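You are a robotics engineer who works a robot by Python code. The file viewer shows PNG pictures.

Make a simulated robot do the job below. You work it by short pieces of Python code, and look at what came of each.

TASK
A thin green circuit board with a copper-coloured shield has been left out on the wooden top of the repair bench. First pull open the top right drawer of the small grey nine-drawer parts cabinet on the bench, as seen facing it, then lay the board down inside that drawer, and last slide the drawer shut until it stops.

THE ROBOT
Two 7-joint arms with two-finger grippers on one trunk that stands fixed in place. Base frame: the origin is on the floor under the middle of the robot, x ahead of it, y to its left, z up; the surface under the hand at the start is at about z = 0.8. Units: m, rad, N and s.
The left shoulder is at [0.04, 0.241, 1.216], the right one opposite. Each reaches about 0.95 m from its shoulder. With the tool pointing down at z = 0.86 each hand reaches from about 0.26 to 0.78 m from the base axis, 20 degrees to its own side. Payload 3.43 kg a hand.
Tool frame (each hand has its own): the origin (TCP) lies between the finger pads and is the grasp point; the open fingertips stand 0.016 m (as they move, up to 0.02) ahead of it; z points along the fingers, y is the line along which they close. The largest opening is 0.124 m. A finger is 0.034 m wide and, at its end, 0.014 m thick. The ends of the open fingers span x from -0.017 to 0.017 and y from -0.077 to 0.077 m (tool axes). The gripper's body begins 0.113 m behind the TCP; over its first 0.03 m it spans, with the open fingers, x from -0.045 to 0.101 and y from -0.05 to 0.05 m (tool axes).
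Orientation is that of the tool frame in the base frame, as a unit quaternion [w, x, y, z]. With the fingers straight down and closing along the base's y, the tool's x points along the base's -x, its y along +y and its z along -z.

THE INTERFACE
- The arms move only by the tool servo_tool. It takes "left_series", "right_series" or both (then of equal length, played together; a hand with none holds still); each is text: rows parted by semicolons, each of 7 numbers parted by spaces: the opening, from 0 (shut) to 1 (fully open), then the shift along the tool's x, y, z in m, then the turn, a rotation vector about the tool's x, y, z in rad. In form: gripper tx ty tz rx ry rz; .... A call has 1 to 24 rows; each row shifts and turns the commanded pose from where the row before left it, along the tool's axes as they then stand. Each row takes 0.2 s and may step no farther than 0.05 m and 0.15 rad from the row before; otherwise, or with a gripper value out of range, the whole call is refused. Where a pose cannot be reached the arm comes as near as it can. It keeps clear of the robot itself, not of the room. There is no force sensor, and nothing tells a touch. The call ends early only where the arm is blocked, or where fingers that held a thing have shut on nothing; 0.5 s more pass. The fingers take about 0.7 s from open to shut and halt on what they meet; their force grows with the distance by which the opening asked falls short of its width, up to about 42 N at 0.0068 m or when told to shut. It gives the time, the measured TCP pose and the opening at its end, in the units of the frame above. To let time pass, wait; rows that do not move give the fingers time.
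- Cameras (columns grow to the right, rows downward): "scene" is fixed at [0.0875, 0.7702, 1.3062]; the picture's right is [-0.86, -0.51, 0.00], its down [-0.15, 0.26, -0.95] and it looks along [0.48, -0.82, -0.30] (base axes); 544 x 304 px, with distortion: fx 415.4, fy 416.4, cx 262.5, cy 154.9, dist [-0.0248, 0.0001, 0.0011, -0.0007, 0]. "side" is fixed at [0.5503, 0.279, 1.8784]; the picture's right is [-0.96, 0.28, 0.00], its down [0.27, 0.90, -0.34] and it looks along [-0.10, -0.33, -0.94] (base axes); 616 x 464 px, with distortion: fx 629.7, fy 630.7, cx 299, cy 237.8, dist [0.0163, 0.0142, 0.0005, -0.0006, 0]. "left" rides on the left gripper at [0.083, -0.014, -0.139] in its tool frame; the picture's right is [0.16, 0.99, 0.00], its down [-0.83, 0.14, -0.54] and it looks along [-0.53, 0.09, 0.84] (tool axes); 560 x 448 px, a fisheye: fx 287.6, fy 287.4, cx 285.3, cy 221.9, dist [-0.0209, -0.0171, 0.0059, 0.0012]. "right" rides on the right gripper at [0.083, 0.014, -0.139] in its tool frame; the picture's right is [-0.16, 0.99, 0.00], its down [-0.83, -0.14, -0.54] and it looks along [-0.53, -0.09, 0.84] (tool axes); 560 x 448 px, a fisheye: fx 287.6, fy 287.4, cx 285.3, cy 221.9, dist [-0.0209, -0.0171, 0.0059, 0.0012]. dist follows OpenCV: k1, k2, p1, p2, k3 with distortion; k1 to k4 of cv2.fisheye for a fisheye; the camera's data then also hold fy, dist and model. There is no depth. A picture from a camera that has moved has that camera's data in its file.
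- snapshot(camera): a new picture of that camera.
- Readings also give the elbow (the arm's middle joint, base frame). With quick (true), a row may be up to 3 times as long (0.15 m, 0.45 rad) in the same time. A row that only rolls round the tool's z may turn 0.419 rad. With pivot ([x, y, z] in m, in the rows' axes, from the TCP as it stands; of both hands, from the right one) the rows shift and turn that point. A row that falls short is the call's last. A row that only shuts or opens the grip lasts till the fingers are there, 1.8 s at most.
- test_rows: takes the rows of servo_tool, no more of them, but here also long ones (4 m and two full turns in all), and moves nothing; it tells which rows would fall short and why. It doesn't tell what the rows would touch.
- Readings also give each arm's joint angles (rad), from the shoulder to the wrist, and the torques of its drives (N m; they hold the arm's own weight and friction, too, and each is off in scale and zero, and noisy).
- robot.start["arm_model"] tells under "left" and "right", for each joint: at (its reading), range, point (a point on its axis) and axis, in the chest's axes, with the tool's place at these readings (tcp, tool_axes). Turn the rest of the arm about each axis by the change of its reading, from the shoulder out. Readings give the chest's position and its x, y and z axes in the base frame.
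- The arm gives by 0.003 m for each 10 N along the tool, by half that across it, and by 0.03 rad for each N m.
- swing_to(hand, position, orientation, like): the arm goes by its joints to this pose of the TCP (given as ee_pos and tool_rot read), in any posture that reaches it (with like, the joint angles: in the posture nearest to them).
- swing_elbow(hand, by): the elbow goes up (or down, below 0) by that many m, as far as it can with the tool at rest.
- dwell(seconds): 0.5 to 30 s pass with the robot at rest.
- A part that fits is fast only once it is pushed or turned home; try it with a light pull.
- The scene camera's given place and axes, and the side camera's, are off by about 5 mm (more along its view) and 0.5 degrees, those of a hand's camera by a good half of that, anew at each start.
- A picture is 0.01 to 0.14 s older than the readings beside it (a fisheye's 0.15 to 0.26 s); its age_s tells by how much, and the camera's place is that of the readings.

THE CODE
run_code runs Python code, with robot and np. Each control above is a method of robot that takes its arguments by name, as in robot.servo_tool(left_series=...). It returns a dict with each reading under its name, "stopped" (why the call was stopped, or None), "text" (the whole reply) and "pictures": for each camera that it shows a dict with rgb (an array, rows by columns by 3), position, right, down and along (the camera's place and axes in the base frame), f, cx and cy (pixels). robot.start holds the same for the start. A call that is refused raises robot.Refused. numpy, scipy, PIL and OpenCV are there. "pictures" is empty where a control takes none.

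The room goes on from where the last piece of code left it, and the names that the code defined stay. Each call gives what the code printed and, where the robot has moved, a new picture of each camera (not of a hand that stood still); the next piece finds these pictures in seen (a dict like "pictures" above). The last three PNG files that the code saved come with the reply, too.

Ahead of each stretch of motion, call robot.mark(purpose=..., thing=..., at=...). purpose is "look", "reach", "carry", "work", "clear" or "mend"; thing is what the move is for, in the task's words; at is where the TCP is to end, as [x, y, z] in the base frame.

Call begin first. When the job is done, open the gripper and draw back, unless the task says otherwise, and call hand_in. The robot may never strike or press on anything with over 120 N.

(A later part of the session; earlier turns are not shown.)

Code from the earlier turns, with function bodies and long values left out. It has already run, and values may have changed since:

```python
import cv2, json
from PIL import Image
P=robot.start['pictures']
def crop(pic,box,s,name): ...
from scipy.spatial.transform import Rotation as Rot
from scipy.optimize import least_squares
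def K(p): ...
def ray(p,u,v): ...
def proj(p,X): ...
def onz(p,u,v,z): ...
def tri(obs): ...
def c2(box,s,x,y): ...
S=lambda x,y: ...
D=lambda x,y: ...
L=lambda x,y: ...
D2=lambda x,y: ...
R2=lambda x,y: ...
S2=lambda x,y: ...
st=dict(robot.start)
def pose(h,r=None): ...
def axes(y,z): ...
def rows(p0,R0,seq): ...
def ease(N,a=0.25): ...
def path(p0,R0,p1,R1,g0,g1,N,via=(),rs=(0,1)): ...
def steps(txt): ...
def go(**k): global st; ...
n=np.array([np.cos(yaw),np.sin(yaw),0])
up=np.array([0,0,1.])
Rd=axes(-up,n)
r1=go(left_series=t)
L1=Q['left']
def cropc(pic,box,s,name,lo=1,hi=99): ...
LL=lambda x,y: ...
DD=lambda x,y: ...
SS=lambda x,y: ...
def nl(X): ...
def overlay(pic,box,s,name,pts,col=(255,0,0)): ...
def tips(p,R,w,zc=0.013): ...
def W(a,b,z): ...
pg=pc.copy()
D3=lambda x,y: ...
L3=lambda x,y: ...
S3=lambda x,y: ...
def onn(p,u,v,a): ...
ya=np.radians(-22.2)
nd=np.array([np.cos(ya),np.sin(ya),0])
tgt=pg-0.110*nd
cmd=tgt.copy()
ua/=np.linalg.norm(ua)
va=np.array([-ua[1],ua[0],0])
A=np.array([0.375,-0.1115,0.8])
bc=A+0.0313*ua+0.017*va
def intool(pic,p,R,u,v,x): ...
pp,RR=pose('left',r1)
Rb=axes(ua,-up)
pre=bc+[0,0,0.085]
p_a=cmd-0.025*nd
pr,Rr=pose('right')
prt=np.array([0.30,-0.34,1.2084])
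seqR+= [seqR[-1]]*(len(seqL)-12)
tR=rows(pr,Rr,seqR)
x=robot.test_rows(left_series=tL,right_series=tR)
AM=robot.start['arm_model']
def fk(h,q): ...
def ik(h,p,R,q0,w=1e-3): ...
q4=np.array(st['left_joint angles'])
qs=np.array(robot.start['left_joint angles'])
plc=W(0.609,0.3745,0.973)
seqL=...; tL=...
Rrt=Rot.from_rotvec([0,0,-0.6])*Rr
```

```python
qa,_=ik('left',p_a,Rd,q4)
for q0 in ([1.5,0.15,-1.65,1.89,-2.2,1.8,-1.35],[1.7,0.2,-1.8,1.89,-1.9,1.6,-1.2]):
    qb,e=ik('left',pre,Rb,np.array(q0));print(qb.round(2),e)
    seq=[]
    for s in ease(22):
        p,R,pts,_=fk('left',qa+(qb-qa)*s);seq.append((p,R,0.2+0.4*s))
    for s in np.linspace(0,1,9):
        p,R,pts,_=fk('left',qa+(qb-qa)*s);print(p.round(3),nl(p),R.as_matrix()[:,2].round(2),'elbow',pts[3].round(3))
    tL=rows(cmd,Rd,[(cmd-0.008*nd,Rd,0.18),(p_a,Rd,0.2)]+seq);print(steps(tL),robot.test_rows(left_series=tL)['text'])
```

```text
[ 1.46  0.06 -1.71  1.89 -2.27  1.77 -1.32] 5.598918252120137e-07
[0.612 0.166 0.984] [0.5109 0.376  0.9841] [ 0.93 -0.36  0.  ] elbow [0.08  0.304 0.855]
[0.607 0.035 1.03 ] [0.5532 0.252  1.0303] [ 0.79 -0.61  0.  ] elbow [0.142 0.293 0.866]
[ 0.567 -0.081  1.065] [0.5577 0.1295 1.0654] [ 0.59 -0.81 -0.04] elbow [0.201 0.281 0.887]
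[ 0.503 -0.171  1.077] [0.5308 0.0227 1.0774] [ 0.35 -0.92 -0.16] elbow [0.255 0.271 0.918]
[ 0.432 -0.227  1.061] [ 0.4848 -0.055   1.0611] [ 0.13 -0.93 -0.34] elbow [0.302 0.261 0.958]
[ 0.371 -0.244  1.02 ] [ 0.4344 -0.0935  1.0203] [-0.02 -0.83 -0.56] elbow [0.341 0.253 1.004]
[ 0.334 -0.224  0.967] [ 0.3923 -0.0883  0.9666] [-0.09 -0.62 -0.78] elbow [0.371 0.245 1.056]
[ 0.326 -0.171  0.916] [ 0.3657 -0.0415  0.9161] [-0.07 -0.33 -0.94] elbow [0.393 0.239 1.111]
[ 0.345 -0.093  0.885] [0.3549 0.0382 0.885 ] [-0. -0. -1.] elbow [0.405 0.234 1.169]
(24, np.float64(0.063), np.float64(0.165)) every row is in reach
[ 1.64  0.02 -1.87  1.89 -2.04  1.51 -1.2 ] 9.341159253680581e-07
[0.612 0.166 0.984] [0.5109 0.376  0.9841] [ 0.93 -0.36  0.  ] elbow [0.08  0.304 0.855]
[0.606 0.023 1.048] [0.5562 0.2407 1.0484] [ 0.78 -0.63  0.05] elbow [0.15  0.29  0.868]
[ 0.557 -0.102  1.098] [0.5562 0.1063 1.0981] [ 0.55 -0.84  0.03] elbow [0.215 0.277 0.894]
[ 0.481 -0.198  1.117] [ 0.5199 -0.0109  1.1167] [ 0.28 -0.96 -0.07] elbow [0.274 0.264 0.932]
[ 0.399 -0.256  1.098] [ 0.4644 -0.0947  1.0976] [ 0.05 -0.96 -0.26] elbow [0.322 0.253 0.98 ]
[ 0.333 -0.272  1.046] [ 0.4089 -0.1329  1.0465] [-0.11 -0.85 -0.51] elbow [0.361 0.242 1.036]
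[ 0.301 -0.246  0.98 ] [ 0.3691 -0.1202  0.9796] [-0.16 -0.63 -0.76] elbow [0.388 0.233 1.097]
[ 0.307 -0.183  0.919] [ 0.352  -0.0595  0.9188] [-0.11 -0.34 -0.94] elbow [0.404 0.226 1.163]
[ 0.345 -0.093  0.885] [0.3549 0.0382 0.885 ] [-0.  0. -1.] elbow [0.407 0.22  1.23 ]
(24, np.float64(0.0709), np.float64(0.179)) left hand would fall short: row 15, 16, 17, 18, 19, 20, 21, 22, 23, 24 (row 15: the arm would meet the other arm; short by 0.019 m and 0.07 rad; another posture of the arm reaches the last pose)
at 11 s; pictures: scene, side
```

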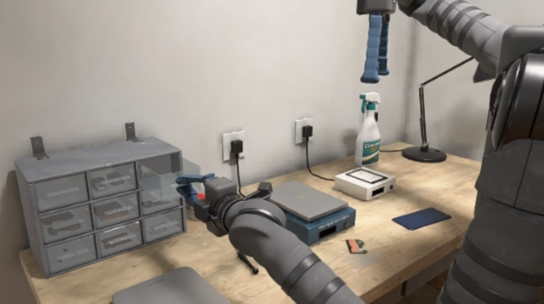

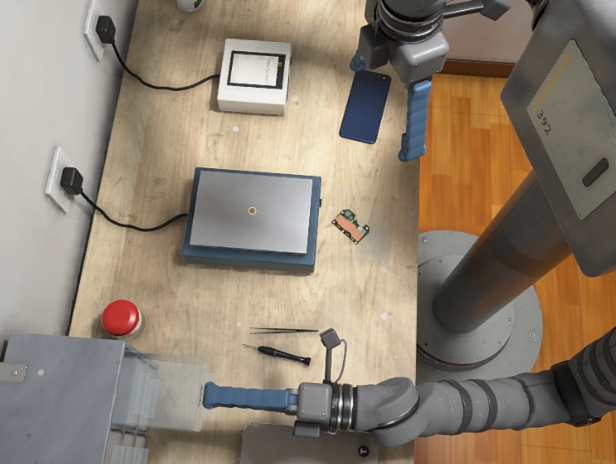

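```python
def mk(az,ax,N=22):
    base=path(p_a,Rd,pre,Rb,0.2,0.6,N,via=[W(0.47,0.27,1.03),bc+[0.0,0.0,0.22]])
    out=[]
    for (p,R,g),e in zip(base,ease(N)):
        k=np.sin(np.pi*e)
        out.append((p,Rot.from_rotvec([-ax*k,0,-az*k])*R,g))
    return [(cmd-0.008*nd,Rd,0.18),(p_a,Rd,0.2)]+out
seqR=path(pr,Rr,prt,Rrt,1,1,12);seqR+=[seqR[-1]]*12
tR=rows(pr,Rr,seqR)
for az,ax in [(0.15,0.1),(0.25,0.2),(0.35,0.1),(0.2,0.35),(0.35,0.35),(0.5,0.4)]:
    tL=rows(cmd,Rd,mk(az,ax));print(az,ax,steps(tL),robot.test_rows(left_series=tL,right_series=tR)['text'])
```

```text
0.15 0.1 (24, np.float64(0.0263), np.float64(0.108)) left hand would fall short: row 8, 9, 10, 11, 12, 13, 14, 15, 16, 17, 18, 19, 20, 21, 22, 23 (row 8: joint 5 at its end (1 is at the shoulder); short by 0.024 m and 0.087 rad; another posture of the arm reaches the last pose)
0.25 0.2 (24, np.float64(0.0263), np.float64(0.121)) every row is in reach
0.35 0.1 (24, np.float64(0.0262), np.float64(0.125)) every row is in reach
0.2 0.35 (24, np.float64(0.0263), np.float64(0.141)) every row is in reach
0.35 0.35 (24, np.float64(0.0263), np.float64(0.143)) every row is in reach
0.5 0.4 (24, np.float64(0.0263), np.float64(0.156)) every row is in reach
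at 11 s; pictures: scene, side
```

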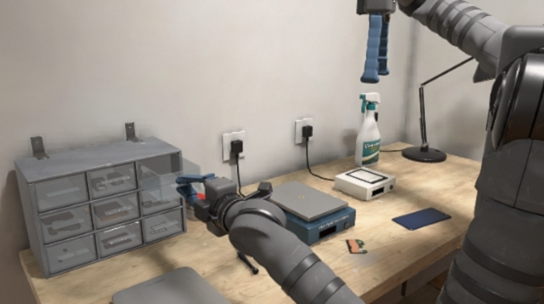

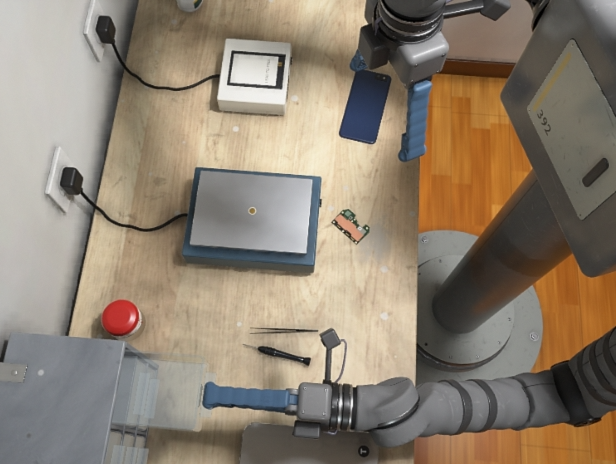

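```python
seqL=mk(0.33,0.25);q=q4.copy()
for p,R,g in seqL[1::2]:
    q,e=ik('left',p,R,q);pts=fk('left',q)[2]
    T=tips(p,R,g*0.124);cam=p+R.apply([0.09,-0.014,-0.139])
    print(nl(p),'tip n max %.3f zmin %.3f'%((T@n).max(),T[:,2].min()),'cam',cam.round(2),'elbow',nl(pts[3]).round(2),q.round(2))
tL=rows(cmd,Rd,seqL);print(steps(tL),steps(tR),robot.test_rows(left_series=tL,right_series=tR)['text'])
```

```text
[0.5109 0.376  0.9841] tip n max 0.531 zmin 0.958 cam [0.45 0.13 1.  ] elbow [-0.04  0.31  0.85] [ 0.02  0.18 -0.09  2.06 -2.71  0.6  -2.06]
[0.5077 0.3677 0.9875] tip n max 0.528 zmin 0.960 cam [0.44 0.13 1.01] elbow [-0.04  0.32  0.86] [ 0.03  0.2  -0.1   2.09 -2.71  0.67 -2.06]
[0.4973 0.3423 0.9957] tip n max 0.521 zmin 0.965 cam [0.42 0.13 1.03] elbow [-0.04  0.35  0.86] [ 0.06  0.28 -0.13  2.15 -2.7   0.82 -2.04]
[0.4786 0.2993 1.0045] tip n max 0.506 zmin 0.969 cam [0.4  0.12 1.05] elbow [-0.03  0.39  0.88] [ 0.12  0.39 -0.19  2.23 -2.65  1.04 -2.02]
[0.4571 0.2517 1.0086] tip n max 0.488 zmin 0.969 cam [0.37 0.11 1.07] elbow [-0.01  0.43  0.9 ] [ 0.23  0.48 -0.29  2.28 -2.61  1.24 -2.02]
[0.4349 0.2041 1.0074] tip n max 0.469 zmin 0.964 cam [0.34 0.08 1.09] elbow [0.03 0.45 0.92] [ 0.38  0.52 -0.44  2.33 -2.64  1.45 -2.  ]
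[0.4127 0.1571 1.0002] tip n max 0.450 zmin 0.956 cam [0.32 0.04 1.1 ] elbow [0.08 0.46 0.95] [ 0.57  0.5  -0.64  2.36 -2.74  1.69 -1.96]
[0.3909 0.1118 0.9855] tip n max 0.433 zmin 0.943 cam [ 0.29 -0.01  1.1 ] elbow [0.14 0.45 0.99] [ 0.79  0.42 -0.89  2.34 -2.86  1.95 -1.88]
[0.3711 0.071  0.9595] tip n max 0.416 zmin 0.922 cam [ 0.27 -0.07  1.09] elbow [0.21 0.43 1.04] [ 1.02  0.3  -1.17  2.24 -2.86  2.1  -1.73]
[0.3583 0.0449 0.9222] tip n max 0.405 zmin 0.894 cam [ 0.26 -0.12  1.06] elbow [0.25 0.38 1.06] [ 1.1   0.15 -1.32  2.08 -2.85  2.24 -1.7 ]
[0.3551 0.0386 0.8945] tip n max 0.401 zmin 0.872 cam [ 0.27 -0.14  1.03] elbow [0.26 0.36 1.06] [ 1.12  0.08 -1.39  1.94 -2.83  2.29 -1.71]
[0.3549 0.0382 0.885 ] tip n max 0.401 zmin 0.865 cam [ 0.27 -0.15  1.02] elbow [0.26 0.35 1.06] [ 1.12  0.06 -1.41  1.89 -2.81  2.3  -1.72]
(24, np.float64(0.0262), np.float64(0.129)) (24, np.float64(0.0275), np.float64(0.067)) every row is in reach
at 11 s; pictures: scene, side
```

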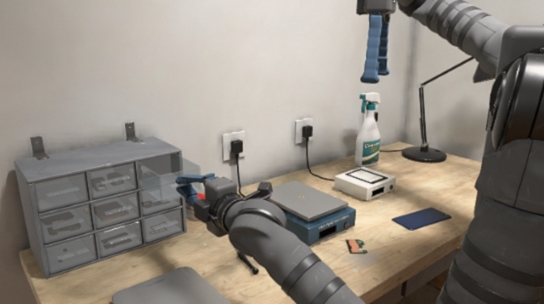

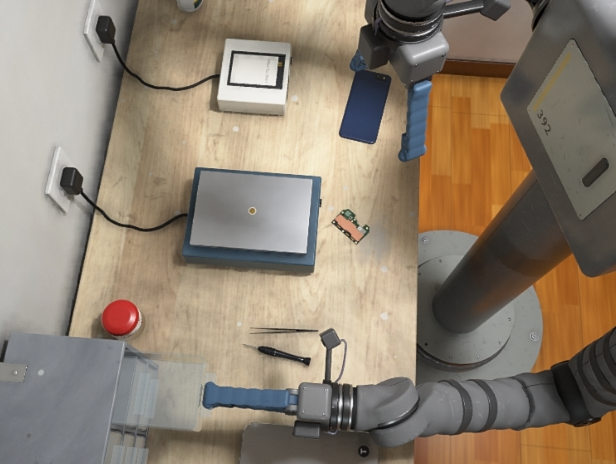

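```python
robot.mark(purpose='clear',thing='handle of the top right drawer',at=cmd.tolist())
robot.servo_tool(left_series='0.18 0 0 0 0 0 0')
robot.mark(purpose='reach',thing='green circuit board',at=pre.tolist())
r5=go(left_series=tL,right_series=tR)
cmd=pre.copy();print(pose('left')[0]-cmd,(pose('left')[1]*Rb.inv()).as_rotvec())
```

```text
time: 16.8
left_ee_pos: [0.3461, -0.093, 0.8852]
left_tool_rot: [0.0, -0.26, 0.966, -0.003]
left_grip_width: 0.0724
left_joint angles: [1.323, 0.077, -1.593, 1.894, -2.463, 1.96, -1.442]
left_joint torques: [17.07, -2.36, 9.88, 3.47, 0.3, -0.02, -0.11]
left_elbow: [0.3944, 0.2378, 1.124]
right_ee_pos: [0.3005, -0.3406, 1.2074]
right_tool_rot: [-0.002, 0.239, 0.971, 0.001]
right_grip_width: 0.1242
right_joint angles: [2.295, 1.306, -1.559, 2.225, -2.044, 2.642, -2.7]
right_joint torques: [7.96, -7.67, 7.39, -4.83, 0.01, -0.03, 0.03]
right_elbow: [0.1338, -0.5856, 1.2997]
left joints allow a turn about the tool's z of: [1.745, -4.712]
right joints allow a turn about the tool's z of: [5.76, -0.349]
chest position: [-0.0003, 0.0002, 1.215]
chest axes: [[1.0, 0.0, 0.0], [0.0, 1.0, -0.0001], [0.0, 0.0001, 1.0]]
[ 0.00138928 -0.00024165  0.0002    ] [-0.0057968  -0.00153942  0.00669483]
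at 17 s; pictures: scene, right, left, side
```

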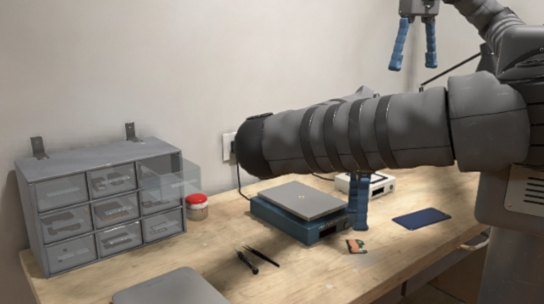

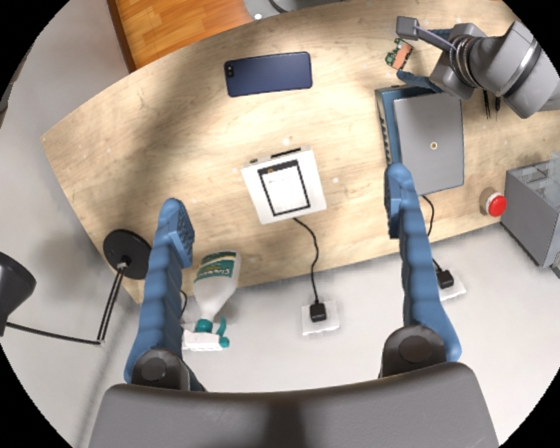

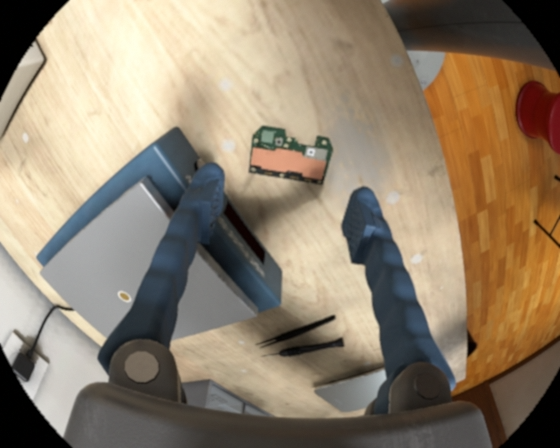

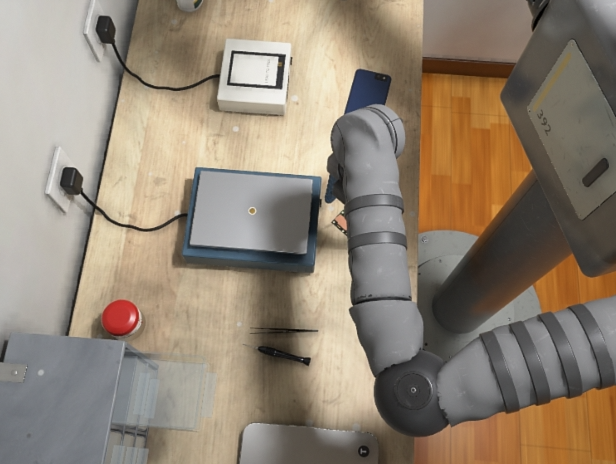

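```python
Q5=dict(seen)
def avg(cam,k=6):
    ps=[robot.snapshot(camera=cam)['pictures'][cam] for _ in range(k)]
    o=dict(ps[-1]);o['rgb']=np.mean([p['rgb'].astype(float) for p in ps],0).astype(np.uint8);return o
L5=avg('left',4)
cropc(L5,(215,110,345,200),10,'a.png')
cropc(L5,(175,140,395,280),6,'b.png')
cropc(Q5['scene'],(330,190,390,265),12,'c.png')
```

```text
at 17 s; pictures: a.png, b.png, c.png
```

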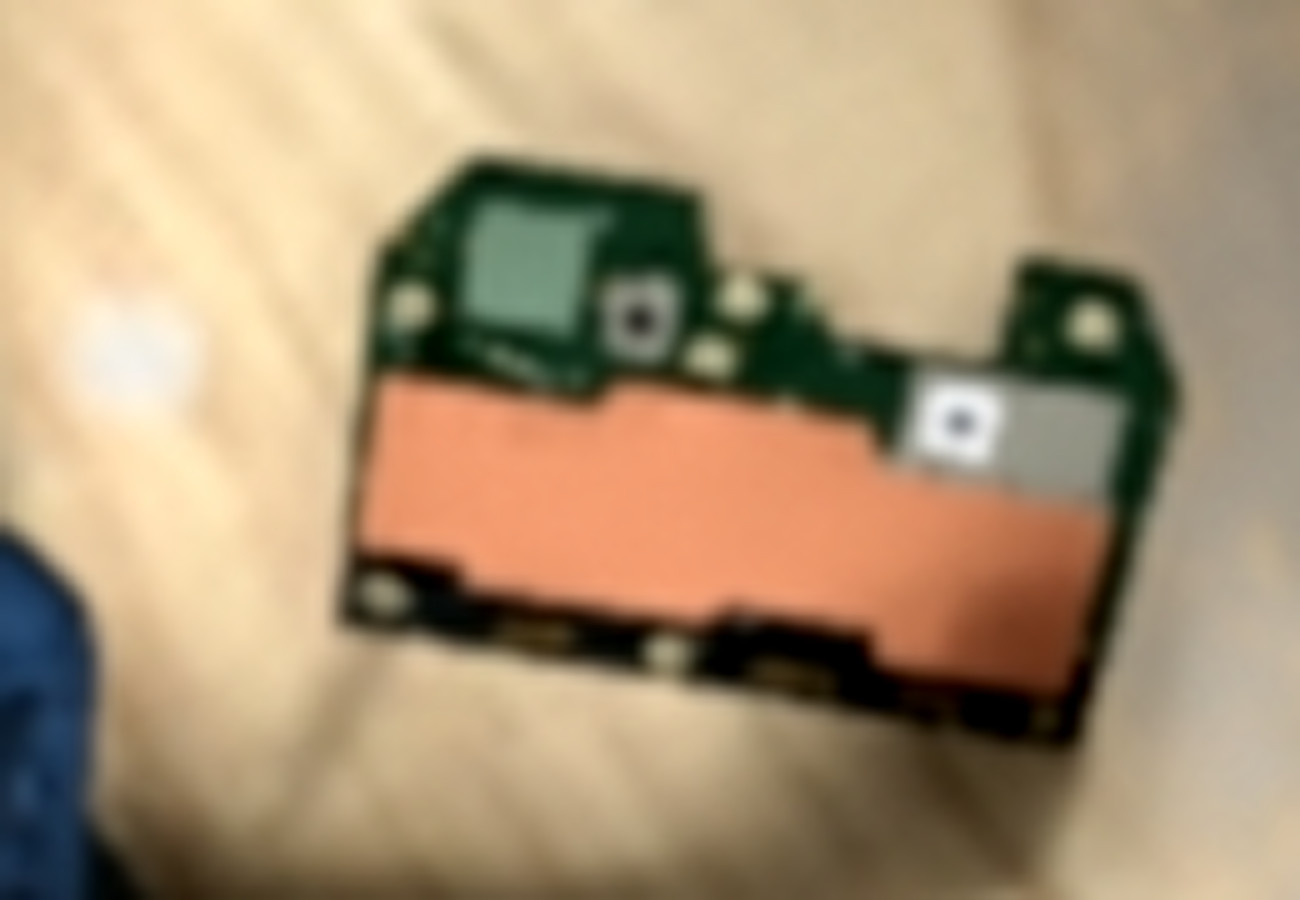

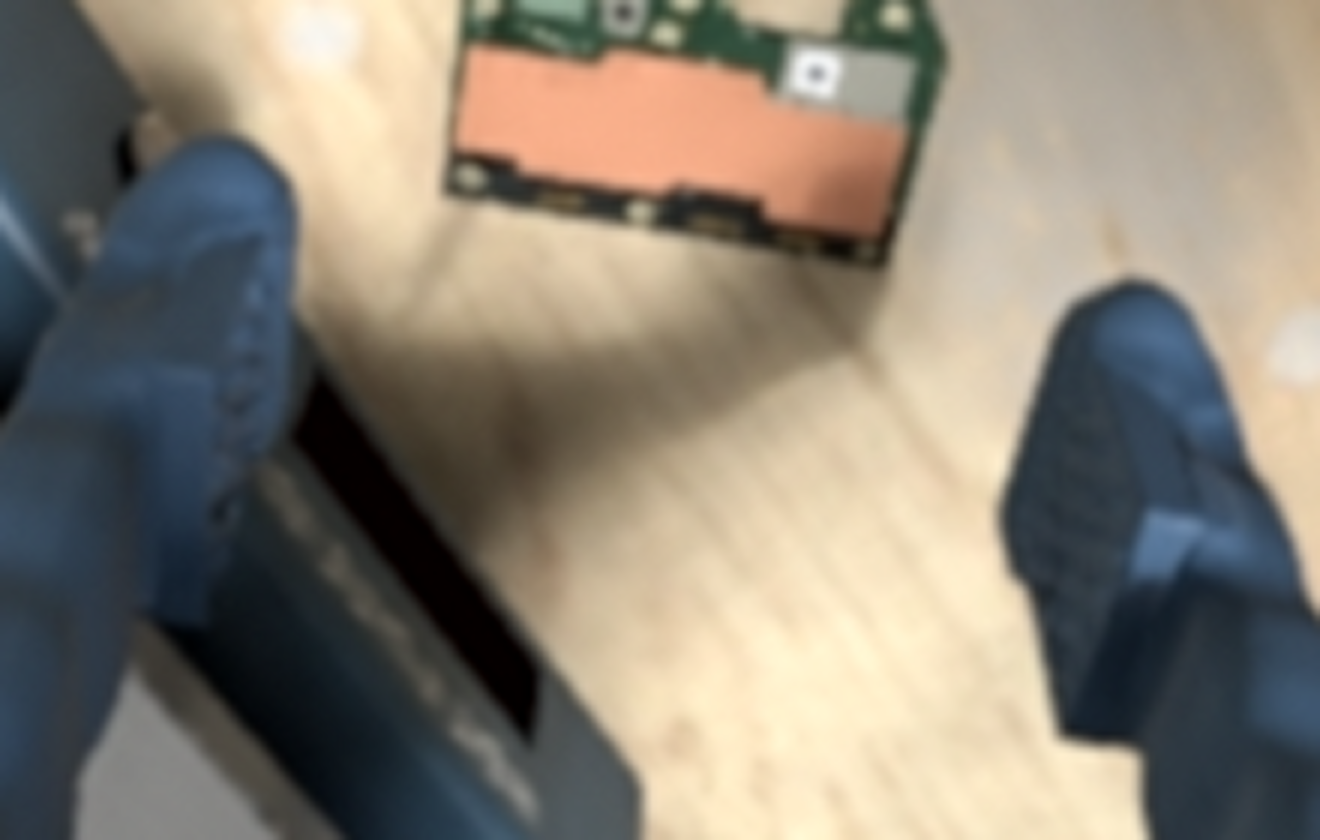

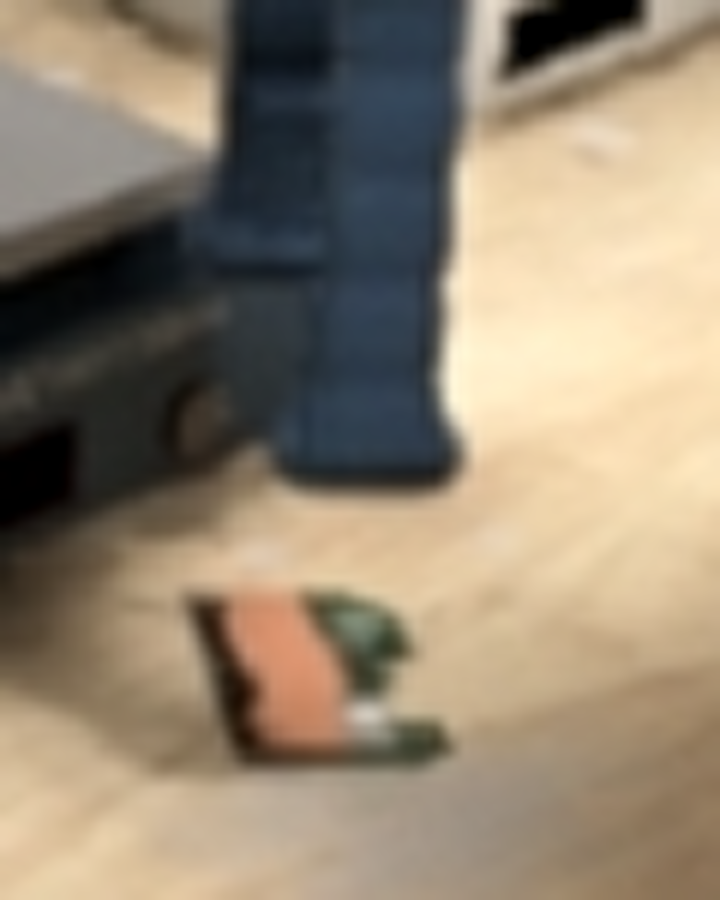

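```python
B5=lambda x,y:(L5,*c2((215,110),10,x,y))
def T(c,o): return (c,)+tuple(o)
pts={
'A':[T('side',D2(157,384)),T('right',R2(302,603)),T('scene',S2(280,200)),T('left',B5(338,626))],
'B':[T('side',D2(513,697)),T('right',R2(688,372)),T('scene',S2(353,403)),T('left',B5(1072,748))],
'white':[T('side',D2(558,467)),T('right',R2(480,270)),T('scene',S2(497,343)),T('left',B5(958,423))],
'chip':[T('side',D2(393,260)),T('right',R2(230,368)),T('scene',S2(490,237)),T('left',B5(527,265))],
'spot':[T('side',D2(153,187)),T('right',R2(95,555)),T('scene',S2(375,160)),T('left',B5(132,360))],
'tfr':[T('scene',S(905,201)),T('side',D(622,258)),T('left',L(208,523)),T('left',LL(185,122)),T('left',L3(170,72))],
'bfr':[T('scene',S(934,608)),T('side',D(794,380)),T('left',L(337,120)),T('left',(L1,487,146))],
'tfl':[T('scene',S(140,360)),T('left',L(945,820)),T('left',(L1,226.5,347))],
'bfl':[T('scene',S(232,842)),T('left',L(922,432))],
'tabFR':[T('scene',S(872,285)),T('side',D(692,381)),T('left',LL(378,355))],
'tabFL':[T('scene',S(762,313)),T('side',D(655,604)),T('left',LL(316,736))],
'hc':[('side',P['side'],252,210.5),('right',P['right'],262.5,207),('left',P['left'],121,174.5),('left',L5,124,296),('right',Q5['right'],433.5,145.5),('scene',P['scene'],301,196.7)],
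}
names=list(pts);cams=['scene','side','left','right']
def corr(p,d):
    o=dict(p);M=np.stack([p['right'],p['down'],p['along']],1);M2=M@Rot.from_rotvec(d[3:]).as_matrix()
    o['position']=p['position']+M@d[:3];o['right'],o['down'],o['along']=M2.T;return o
p5,R5=pose('left')
known=[(pp+RR.apply([0,-0.0265,0.0115]),T('side',DD(474.5,405))),
       (p5+R5.apply([0,0.044,0.0125]),('scene',Q5['scene'],*c2((330,190),12,368,456)))]
# centres of the near end balls of the fingertips in the hand picture
ball=[(L5,*c2((175,140),6,228,202)),(L5,*c2((175,140),6,1135,348))]
def res(x):
    d={c:x[6*i:6*i+6] for i,c in enumerate(cams)};r=[]
    for c in cams:
        k=1 if c in('scene','side') else .55
        r+=list(d[c][:3]/(k*np.array([.003,.003,.006])))+list(d[c][3:]/(k*.006))
    for j,nm in enumerate(names):
        X=x[24+3*j:27+3*j]
        for c,p,u,v in pts[nm]: r+=list((proj(corr(p,d[c]),X)[0]-[u,v])/(0.5 if c in('scene','side') else 0.8))
    for X,(c,p,u,v) in known: r+=list((proj(corr(p,d[c]),X)[0]-[u,v])/0.5)
    m=np.mean([intool_(corr(p,d['left']),u,v) for p,u,v in ball],0)
    r+=[(m[0]-0.010)/0.001,m[1]/0.0004]
    return np.array(r)
def intool_(pic,u,v,z=0.0128):
    o,d=ray(pic,u,v);o=R5.inv().apply(o-p5);d=R5.inv().apply(d);return o+d*(z-o[2])/d[2]
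x0=np.r_[np.zeros(24),np.concatenate([tri([o[1:] for o in pts[k]])[0] for k in names])]
s=least_squares(res,x0,x_scale=1e-3,diff_step=None);cov=np.linalg.inv(s.jac.T@s.jac)
DC={c:s.x[6*i:6*i+6] for i,c in enumerate(cams)}
print('rms',np.sqrt(np.mean(s.fun**2)));print({c:v.round(4) for c,v in DC.items()})
for j,nm in enumerate(names): print(nm,s.x[24+3*j:27+3*j].round(4),nl(s.x[24+3*j:27+3*j]),np.sqrt(np.diag(cov)[24+3*j:27+3*j]).round(4))
print([intool_(corr(p,DC['left']),u,v).round(4) for p,u,v in ball])
Lc=corr(L5,DC['left'])
BC={k:onz(Lc,*B5(*xy)[1:],0.801) for k,xy in dict(A=(338,626),B=(1072,748),C=(1182,392),E=(380,250),E2=(472,153),C2=(1135,272)).items()}
for k,v in BC.items(): print(k,v.round(4),R5.inv().apply(v-p5).round(4))
```

```text
rms 0.6394502715489855
{'scene': array([-0.0007, -0.0005,  0.0064,  0.0007,  0.0017,  0.0034]), 'side': array([ 0.0003,  0.0008,  0.0035,  0.0035, -0.0008,  0.0037]), 'left': array([-0.0013,  0.001 ,  0.007 , -0.0038,  0.0025, -0.0009]), 'right': array([ 0.0019,  0.0001, -0.0006, -0.0006,  0.0047,  0.0008])}
A [ 0.3748 -0.1098  0.8032] [0.3892 0.0332 0.8032] [0.0008 0.0007 0.0014]
B [ 0.3442 -0.0558  0.8018] [0.3411 0.0724 0.8018] [0.0007 0.0007 0.0013]
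white [ 0.3288 -0.0831  0.8038] [0.3366 0.0414 0.8038] [0.0007 0.0007 0.0014]
chip [ 0.3404 -0.1171  0.8036] [0.3597 0.014  0.8036] [0.0007 0.0007 0.0015]
spot [ 0.3669 -0.1368  0.8014] [0.3916 0.0052 0.8014] [0.0008 0.0007 0.0015]
tfr [0.7332 0.0533 1.019 ] [0.6643 0.3148 1.019 ] [0.0009 0.0007 0.0006]
bfr [0.7321 0.0534 0.8039] [0.6632 0.3145 0.8039] [0.0012 0.0009 0.0015]
tfl [0.8526 0.3578 1.0177] [0.6655 0.6419 1.0177] [0.0016 0.0011 0.001 ]
bfl [0.856  0.3556 0.8012] [0.6695 0.6411 0.8012] [0.0035 0.0018 0.0025]
tabFR [0.7284 0.0845 0.987 ] [0.6485 0.3422 0.987 ] [0.0009 0.0007 0.0006]
tabFL [0.7488 0.1409 0.9867] [0.6472 0.4021 0.9867] [0.0009 0.0006 0.0007]
hc [ 0.5099 -0.1438  0.872 ] [0.5274 0.0504 0.872 ] [0.0009 0.0007 0.0011]
[array([ 0.0107, -0.0441,  0.0128]), array([0.01  , 0.0446, 0.0128])]
A [ 0.3754 -0.1095  0.801 ] [-0.0172 -0.0285  0.0843]
B [ 0.3448 -0.0556  0.801 ] [-0.0178  0.0335  0.084 ]
C [ 0.3158 -0.0704  0.801 ] [0.0147 0.0352 0.084 ]
E [ 0.3475 -0.1264  0.801 ] [ 0.0154 -0.0291  0.0844]
E2 [ 0.3368 -0.1257  0.801 ] [ 0.0243 -0.0231  0.0844]
C2 [ 0.3109 -0.0801  0.801 ] [0.0238 0.0293 0.0841]
at 17 s; pictures: none, as the robot has not moved
```

```python
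g=p5+R5.apply([0.0005,0.0028,0.084]);g[2]=0.8198
Rg=Rot.from_rotvec([0,0,-0.005])*Rb
robot.mark(purpose='reach',thing='green circuit board',at=g.tolist())
r6=go(left_series=rows(p5,R5,path(p5,R5,g,Rg,0.58,0.55,8)))
print(g,pose('left')[0]-g,(pose('left')[1]*Rg.inv()).as_rotvec())
L6=avg('left',3);cropc(L6,(175,140,395,280),6,'a.png')
```

```text
time: 18.8
left_ee_pos: [0.3447, -0.0936, 0.8217]
left_tool_rot: [-0.002, -0.252, 0.968, 0.003]
left_grip_width: 0.0682
left_joint angles: [1.223, 0.075, -1.67, 1.829, -2.531, 1.874, -1.454]
left_joint torques: [16.8, -4.06, 9.44, 3.99, 0.3, 0.04, -0.19]
left_elbow: [0.3845, 0.2363, 1.0867]
right_ee_pos: [0.3004, -0.3407, 1.2073]
right_tool_rot: [-0.002, 0.239, 0.971, 0.001]
right_grip_width: 0.1242
right_joint angles: [2.295, 1.306, -1.559, 2.225, -2.044, 2.642, -2.7]
right_joint torques: [8.64, -8.08, 7.07, -4.61, -0.15, 0.01, -0.03]
right_elbow: [0.1338, -0.5856, 1.2997]
left joints allow a turn about the tool's z of: [1.92, -4.712]
chest position: [-0.0003, 0.0001, 1.215]
chest axes: [[1.0, 0.0, 0.0], [0.0, 1.0, 0.0], [0.0, 0.0, 1.0]]
[ 0.34439307 -0.09131578  0.8198    ] [ 0.00030693 -0.00228422  0.0019    ] [ 0.00478455  0.00539262 -0.00479073]
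at 19 s; pictures: scene, left, side, a.png
```

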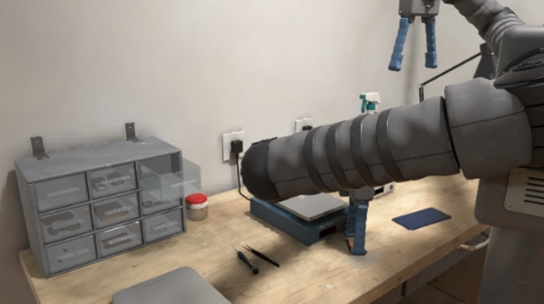

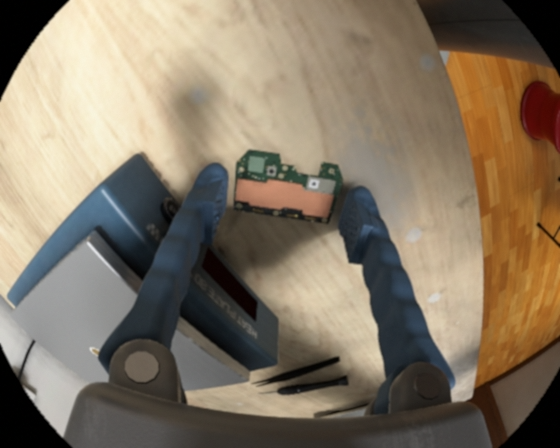

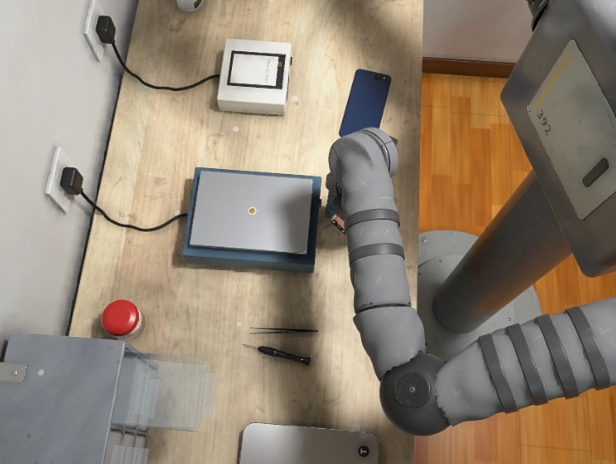

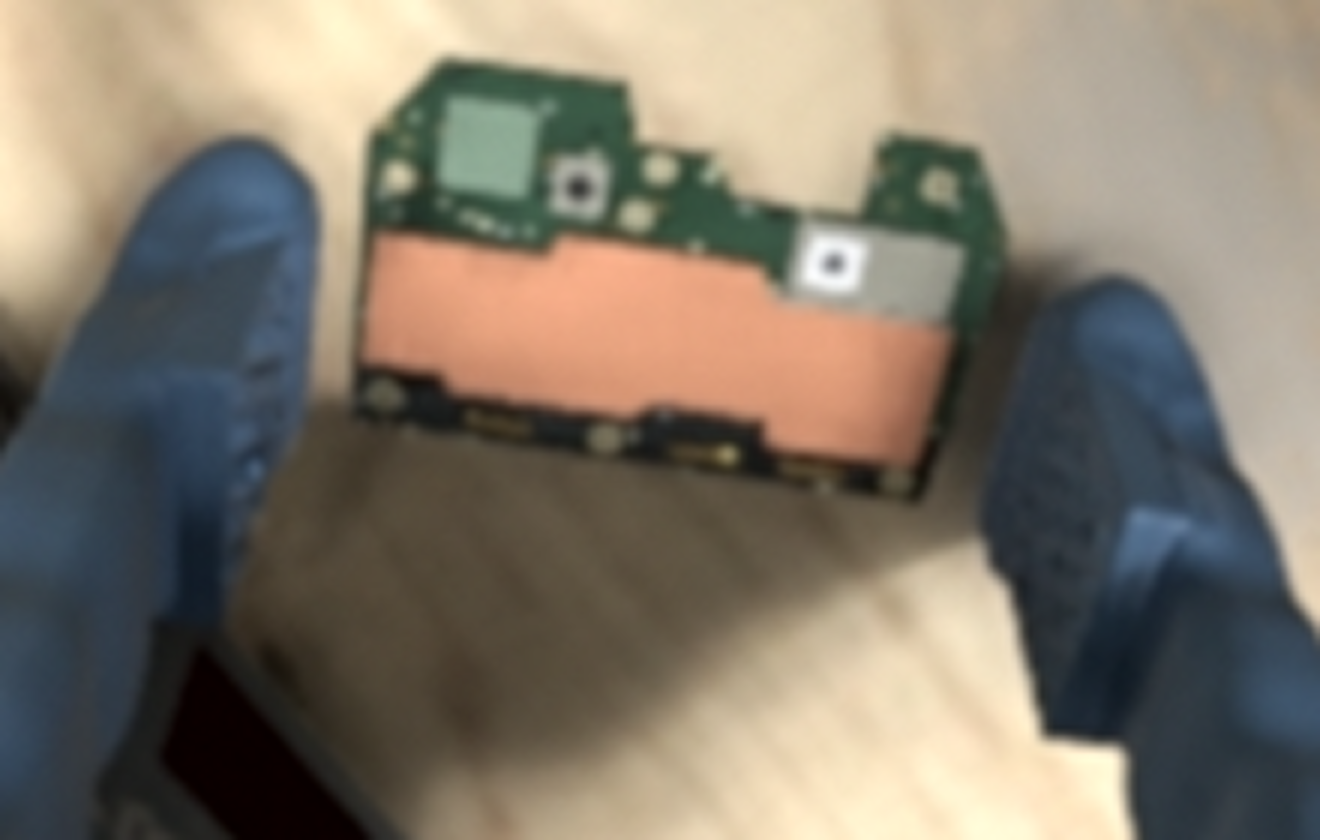

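```python
p6,R6=pose('left');L6c=corr(L6,DC['left'])
B6=lambda x,y:(L6c,*c2((175,140),6,x,y))
b5=lambda x,y:(Lc,*B5(x,y)[1:])
for nm,a,b in [('white',(958,423),(833,263)),('dark',(638,319),(579,187)),('A',(338,626),(352,417)),('B',(1072,748),(920,503)),('hole',(1092,322),(940,186))]:
    X,e=tri([b5(*a),B6(*b)]);print(nm,X,R6.inv().apply(X-p6).round(4),e)
for nm,o in [('spot',(L6c,197.5,97)),('white',B6(833,263)),('A',B6(352,417)),('B',B6(920,503))]:
    X,e=tri([(corr(p,DC[c]),u,v) for c,p,u,v in pts[nm]]+[o]);print(nm,X,R6.inv().apply(X-p6).round(4))
S6=avg('scene',4)
overlay(corr(S6,DC['scene']),(335,225,380,265),20,'a.png',tips(p6,R6,.069))
q=np.array(st['left_joint angles']);p,R,PT,AX=fk('left',q)
print('torque per N up',[round(float(-np.cross(p-c,up)@a),3) for c,a in zip(PT,AX)])
```

```text
white [ 0.3324 -0.0799  0.7908] [0.004  0.0177 0.031 ] [array([-1.2,  0.1]), array([ 1.5, -0.2])]
dark [ 0.3415 -0.1068  0.794 ] [ 0.0092 -0.0102  0.0277] [array([-1.3, -0.3]), array([1.6, 0.3])]
A [ 0.3781 -0.1099  0.7953] [-0.0213 -0.0307  0.0261] [array([-1.5, -0.6]), array([1.9, 0.7])]
B [ 0.3475 -0.0535  0.7942] [-0.0221  0.0335  0.0277] [array([-1.2,  0.1]), array([ 1.5, -0.3])]
hole [ 0.3184 -0.0773  0.7909] [0.0149 0.0268 0.031 ] [array([-1. ,  0.2]), array([ 1.3, -0.4])]
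spot [ 0.3606 -0.1464  0.7936] [ 0.0118 -0.054   0.0278]
white [ 0.3288 -0.0838  0.8029] [0.0091 0.0162 0.0189]
A [ 0.3749 -0.1106  0.8025] [-0.0181 -0.0297  0.019 ]
B [ 0.3444 -0.0564  0.8012] [-0.0179  0.0325  0.0207]
torque per N up [-0.304, 0.114, -0.336, -0.118, -0.001, -0.001, -0.0]
at 19 s; pictures: a.png
```

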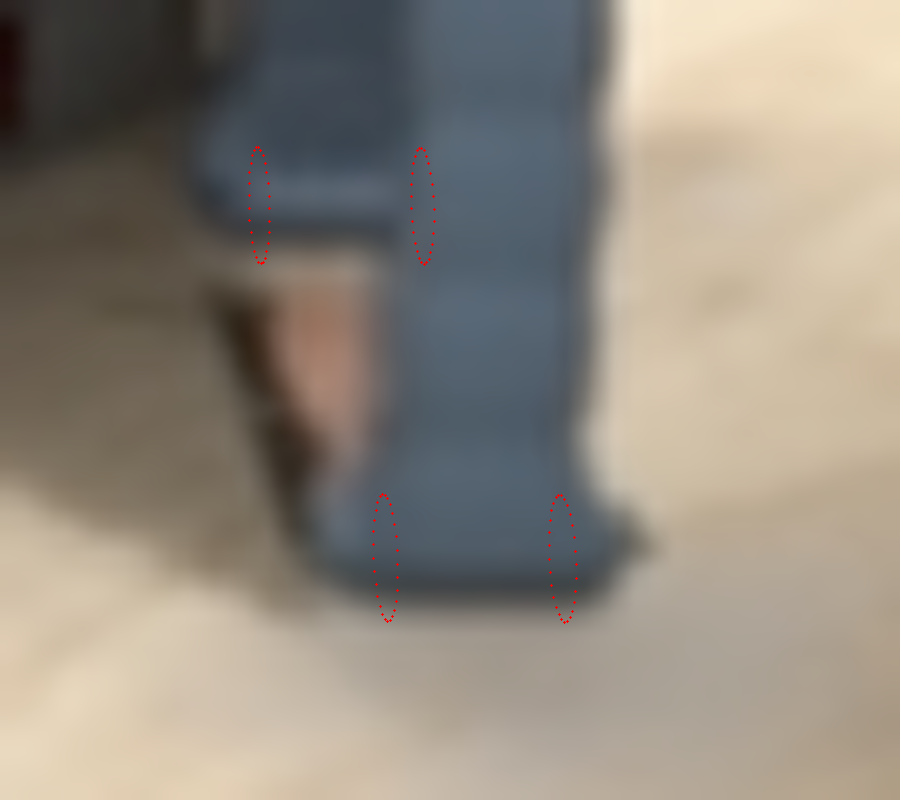

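```python
def brief(r,h='left'):
    print(r['time'],r['stopped'],r[h+'_ee_pos'],r[h+'_tool_rot'],'w',r[h+'_grip_width'],'tq',r[h+'_joint torques'])
def gob(**k):
    global st
    r=robot.servo_tool(**k); st={**st,**r}; brief(r); return r
robot.mark(purpose='reach',thing='green circuit board',at=[0.344,-0.0925,0.8195])
r7=gob(left_series='0.55 0 0.0013 0.002 0 0 0; 0.55 0 0 0.0015 0 0 0')
L7=avg('left',3);cropc(L7,(175,140,395,280),6,'a.png')
```

```text
19.3 None [0.3433, -0.0918, 0.8205] [-0.001, -0.251, 0.968, 0.0] w 0.0682 tq [14.97, -2.75, 7.64, 3.81, 0.34, 0.1, -0.06]
at 19 s; pictures: scene, side, a.png
```

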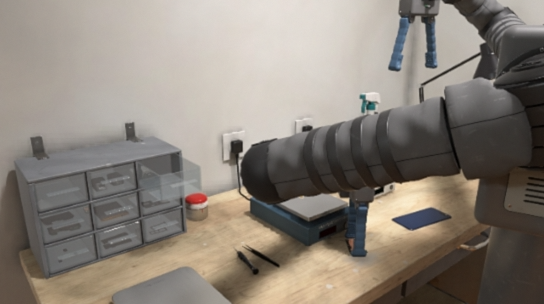

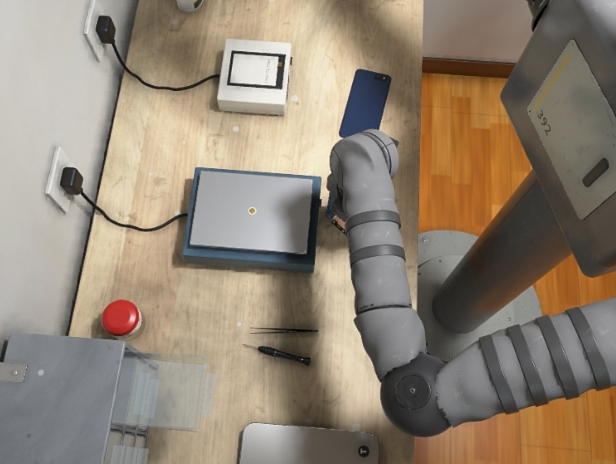

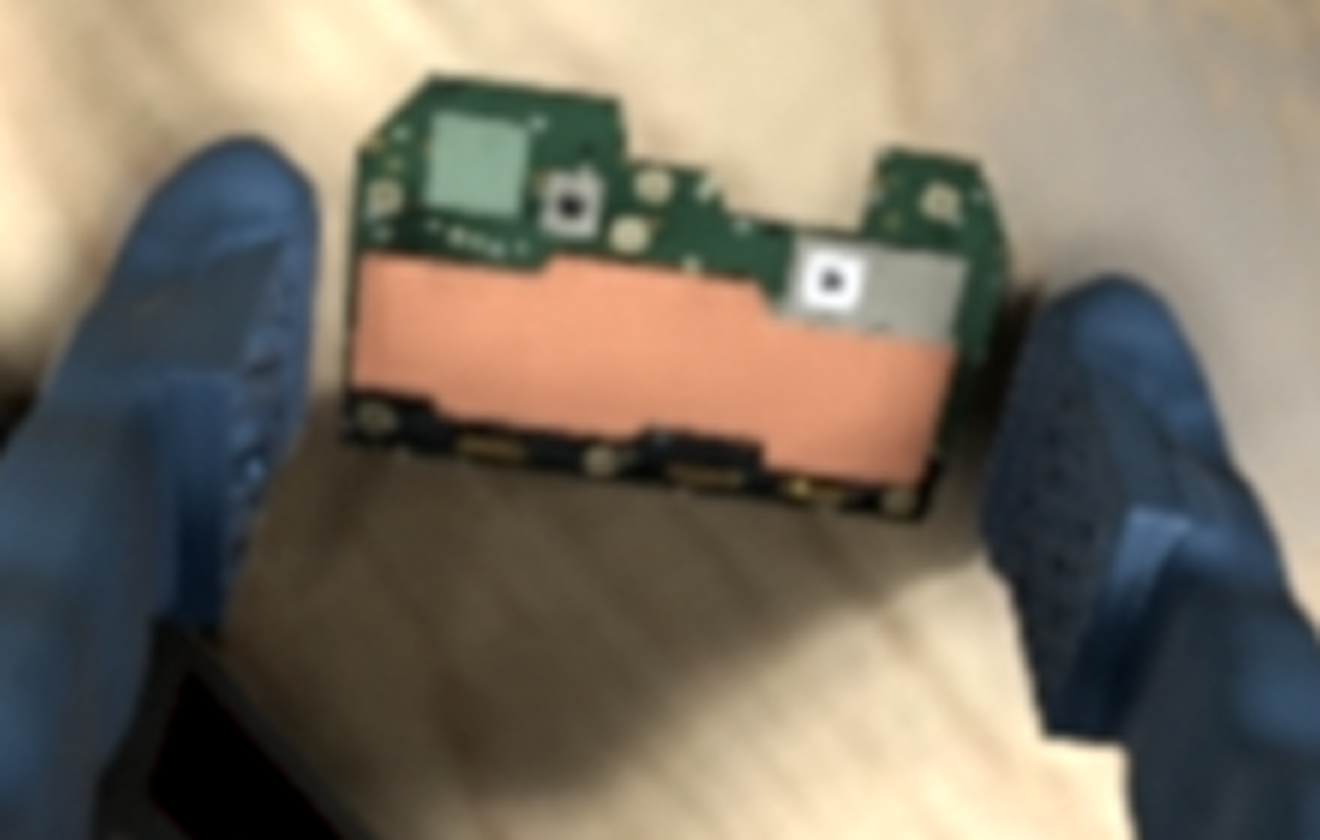

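```python
r8=gob(left_series='0.435 0 0 0 0 0 0')
L8=avg('left',2);cropc(L8,(175,140,395,280),6,'a.png')
```

```text
20.7 None [0.3422, -0.0904, 0.8222] [0.001, -0.255, 0.967, -0.005] w 0.0533 tq [13.81, -2.74, 6.71, 2.51, 0.07, -0.28, -0.12]
at 21 s; pictures: scene, left, side, a.png
```

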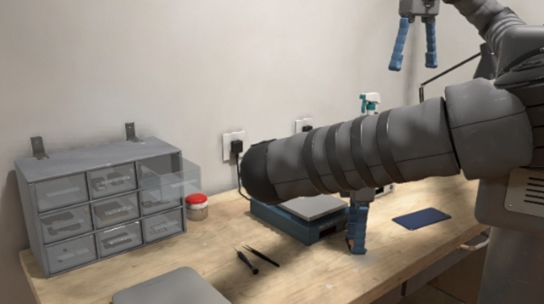

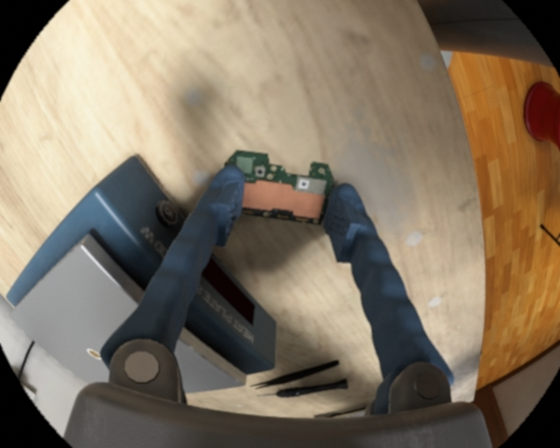

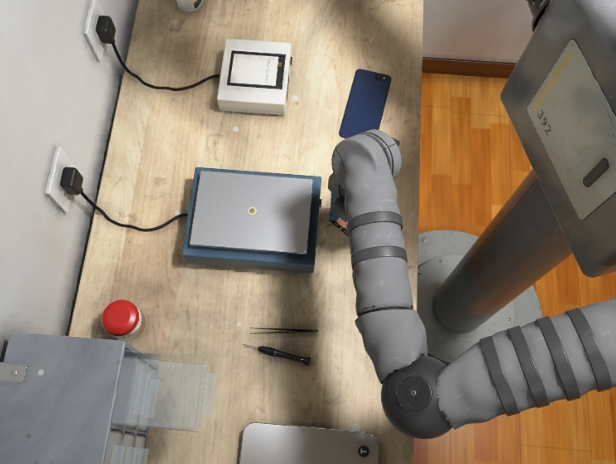

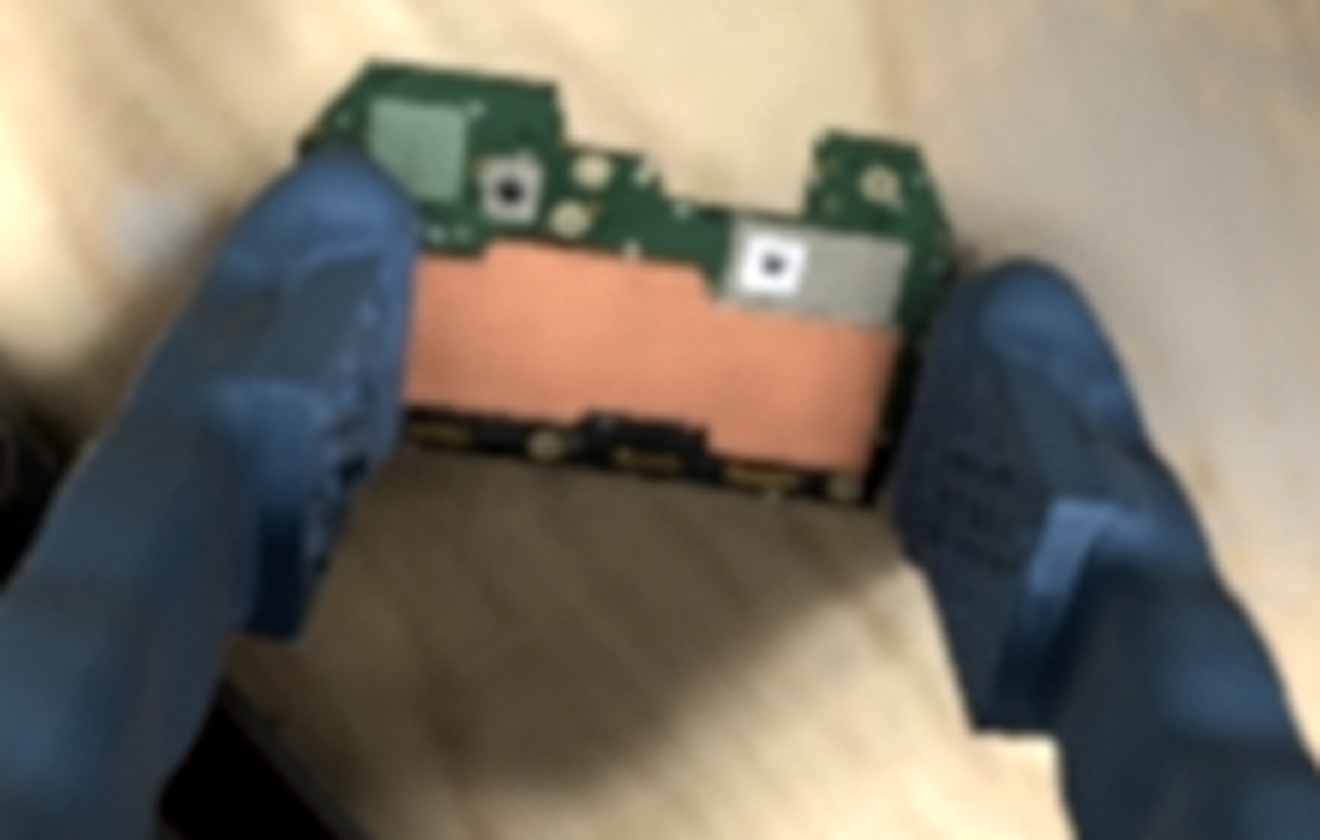

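```python
p7,R7=pose('left',r7);p8,R8=pose('left',r8)
def toolcam(pic,p,R):
    o=corr(pic,DC['left']);o['position']=R.inv().apply(o['position']-p)
    for k in('right','down','along'): o[k]=R.inv().apply(o[k])
    return o
T6,T7,T8=toolcam(L6,p6,R6),toolcam(L7,p7,R7),toolcam(L8,p8,R8)
def rect(Tc,z,name=None,xr=(0.035,-0.03),yr=(-0.055,0.055),s=12000):
    ys=np.arange(yr[0],yr[1],1/s);xs=np.arange(xr[0],xr[1],-1/s)
    Y,X=np.meshgrid(ys,xs);uv=proj(Tc,np.stack([X.ravel(),Y.ravel(),np.full(X.size,z)],1)).astype(np.float32)
    im=cv2.remap(Tc['rgb'],uv[:,0].reshape(X.shape),uv[:,1].reshape(X.shape),cv2.INTER_CUBIC)
    if name:
        a=(255*(im/255.)**0.65).astype(np.uint8)
        for y in np.arange(-0.05,0.051,0.01):
            u=int((y-yr[0])*s);cv2.line(a,(u,0),(u,a.shape[0]),(255,255,0),1);cv2.putText(a,'%d'%round(y*1000),(u+2,15),0,.5,(255,0,0),1)
        Image.fromarray(a).save(name)
    return im
rect(T7,0.018,'a.png');rect(T8,0.020,'b.png')
# true hand motion from the wood grain
def motion(Ta,Tb,z):
    ga,gb=[cv2.cvtColor(t['rgb'],cv2.COLOR_RGB2GRAY) for t in(Ta,Tb)]
    m=np.zeros_like(ga);m[10:140,70:400]=255;m[140:330,425:470]=255;m[60:170,20:110]=255;m[350:395,255:355]=255;m[60:180,360:450]=255
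    c=cv2.goodFeaturesToTrack(cv2.GaussianBlur(ga,(0,0),1.5),150,0.001,10,mask=m,blockSize=9)
    c2_,ok,_=cv2.calcOpticalFlowPyrLK(ga,gb,c,None,winSize=(25,25),maxLevel=2)
    ok=ok[:,0]>0;c=c[ok,0];c2_=c2_[ok,0]
    X=np.array([onz(Ta,u,v,z) for u,v in c])
    f=lambda d:(proj(Tb,Rot.from_rotvec(d[3:]).inv().apply(X-d[:3]))-c2_).ravel()
    s=least_squares(f,np.zeros(6),loss='cauchy',f_scale=.3,x_scale=1e-3);return s.x.round(4),np.median(abs(s.fun)).round(2)
print('6->7',motion(T6,T7,0.023));print('7->8',motion(T7,T8,0.020))
```

```text
6->7 (array([-0.0016,  0.0006,  0.0025, -0.0023,  0.0011,  0.012 ]), np.float64(0.4))
7->8 (array([ 0.0013,  0.0018, -0.0001,  0.0133, -0.0038, -0.0097]), np.float64(0.22))
at 21 s; pictures: a.png, b.png
```

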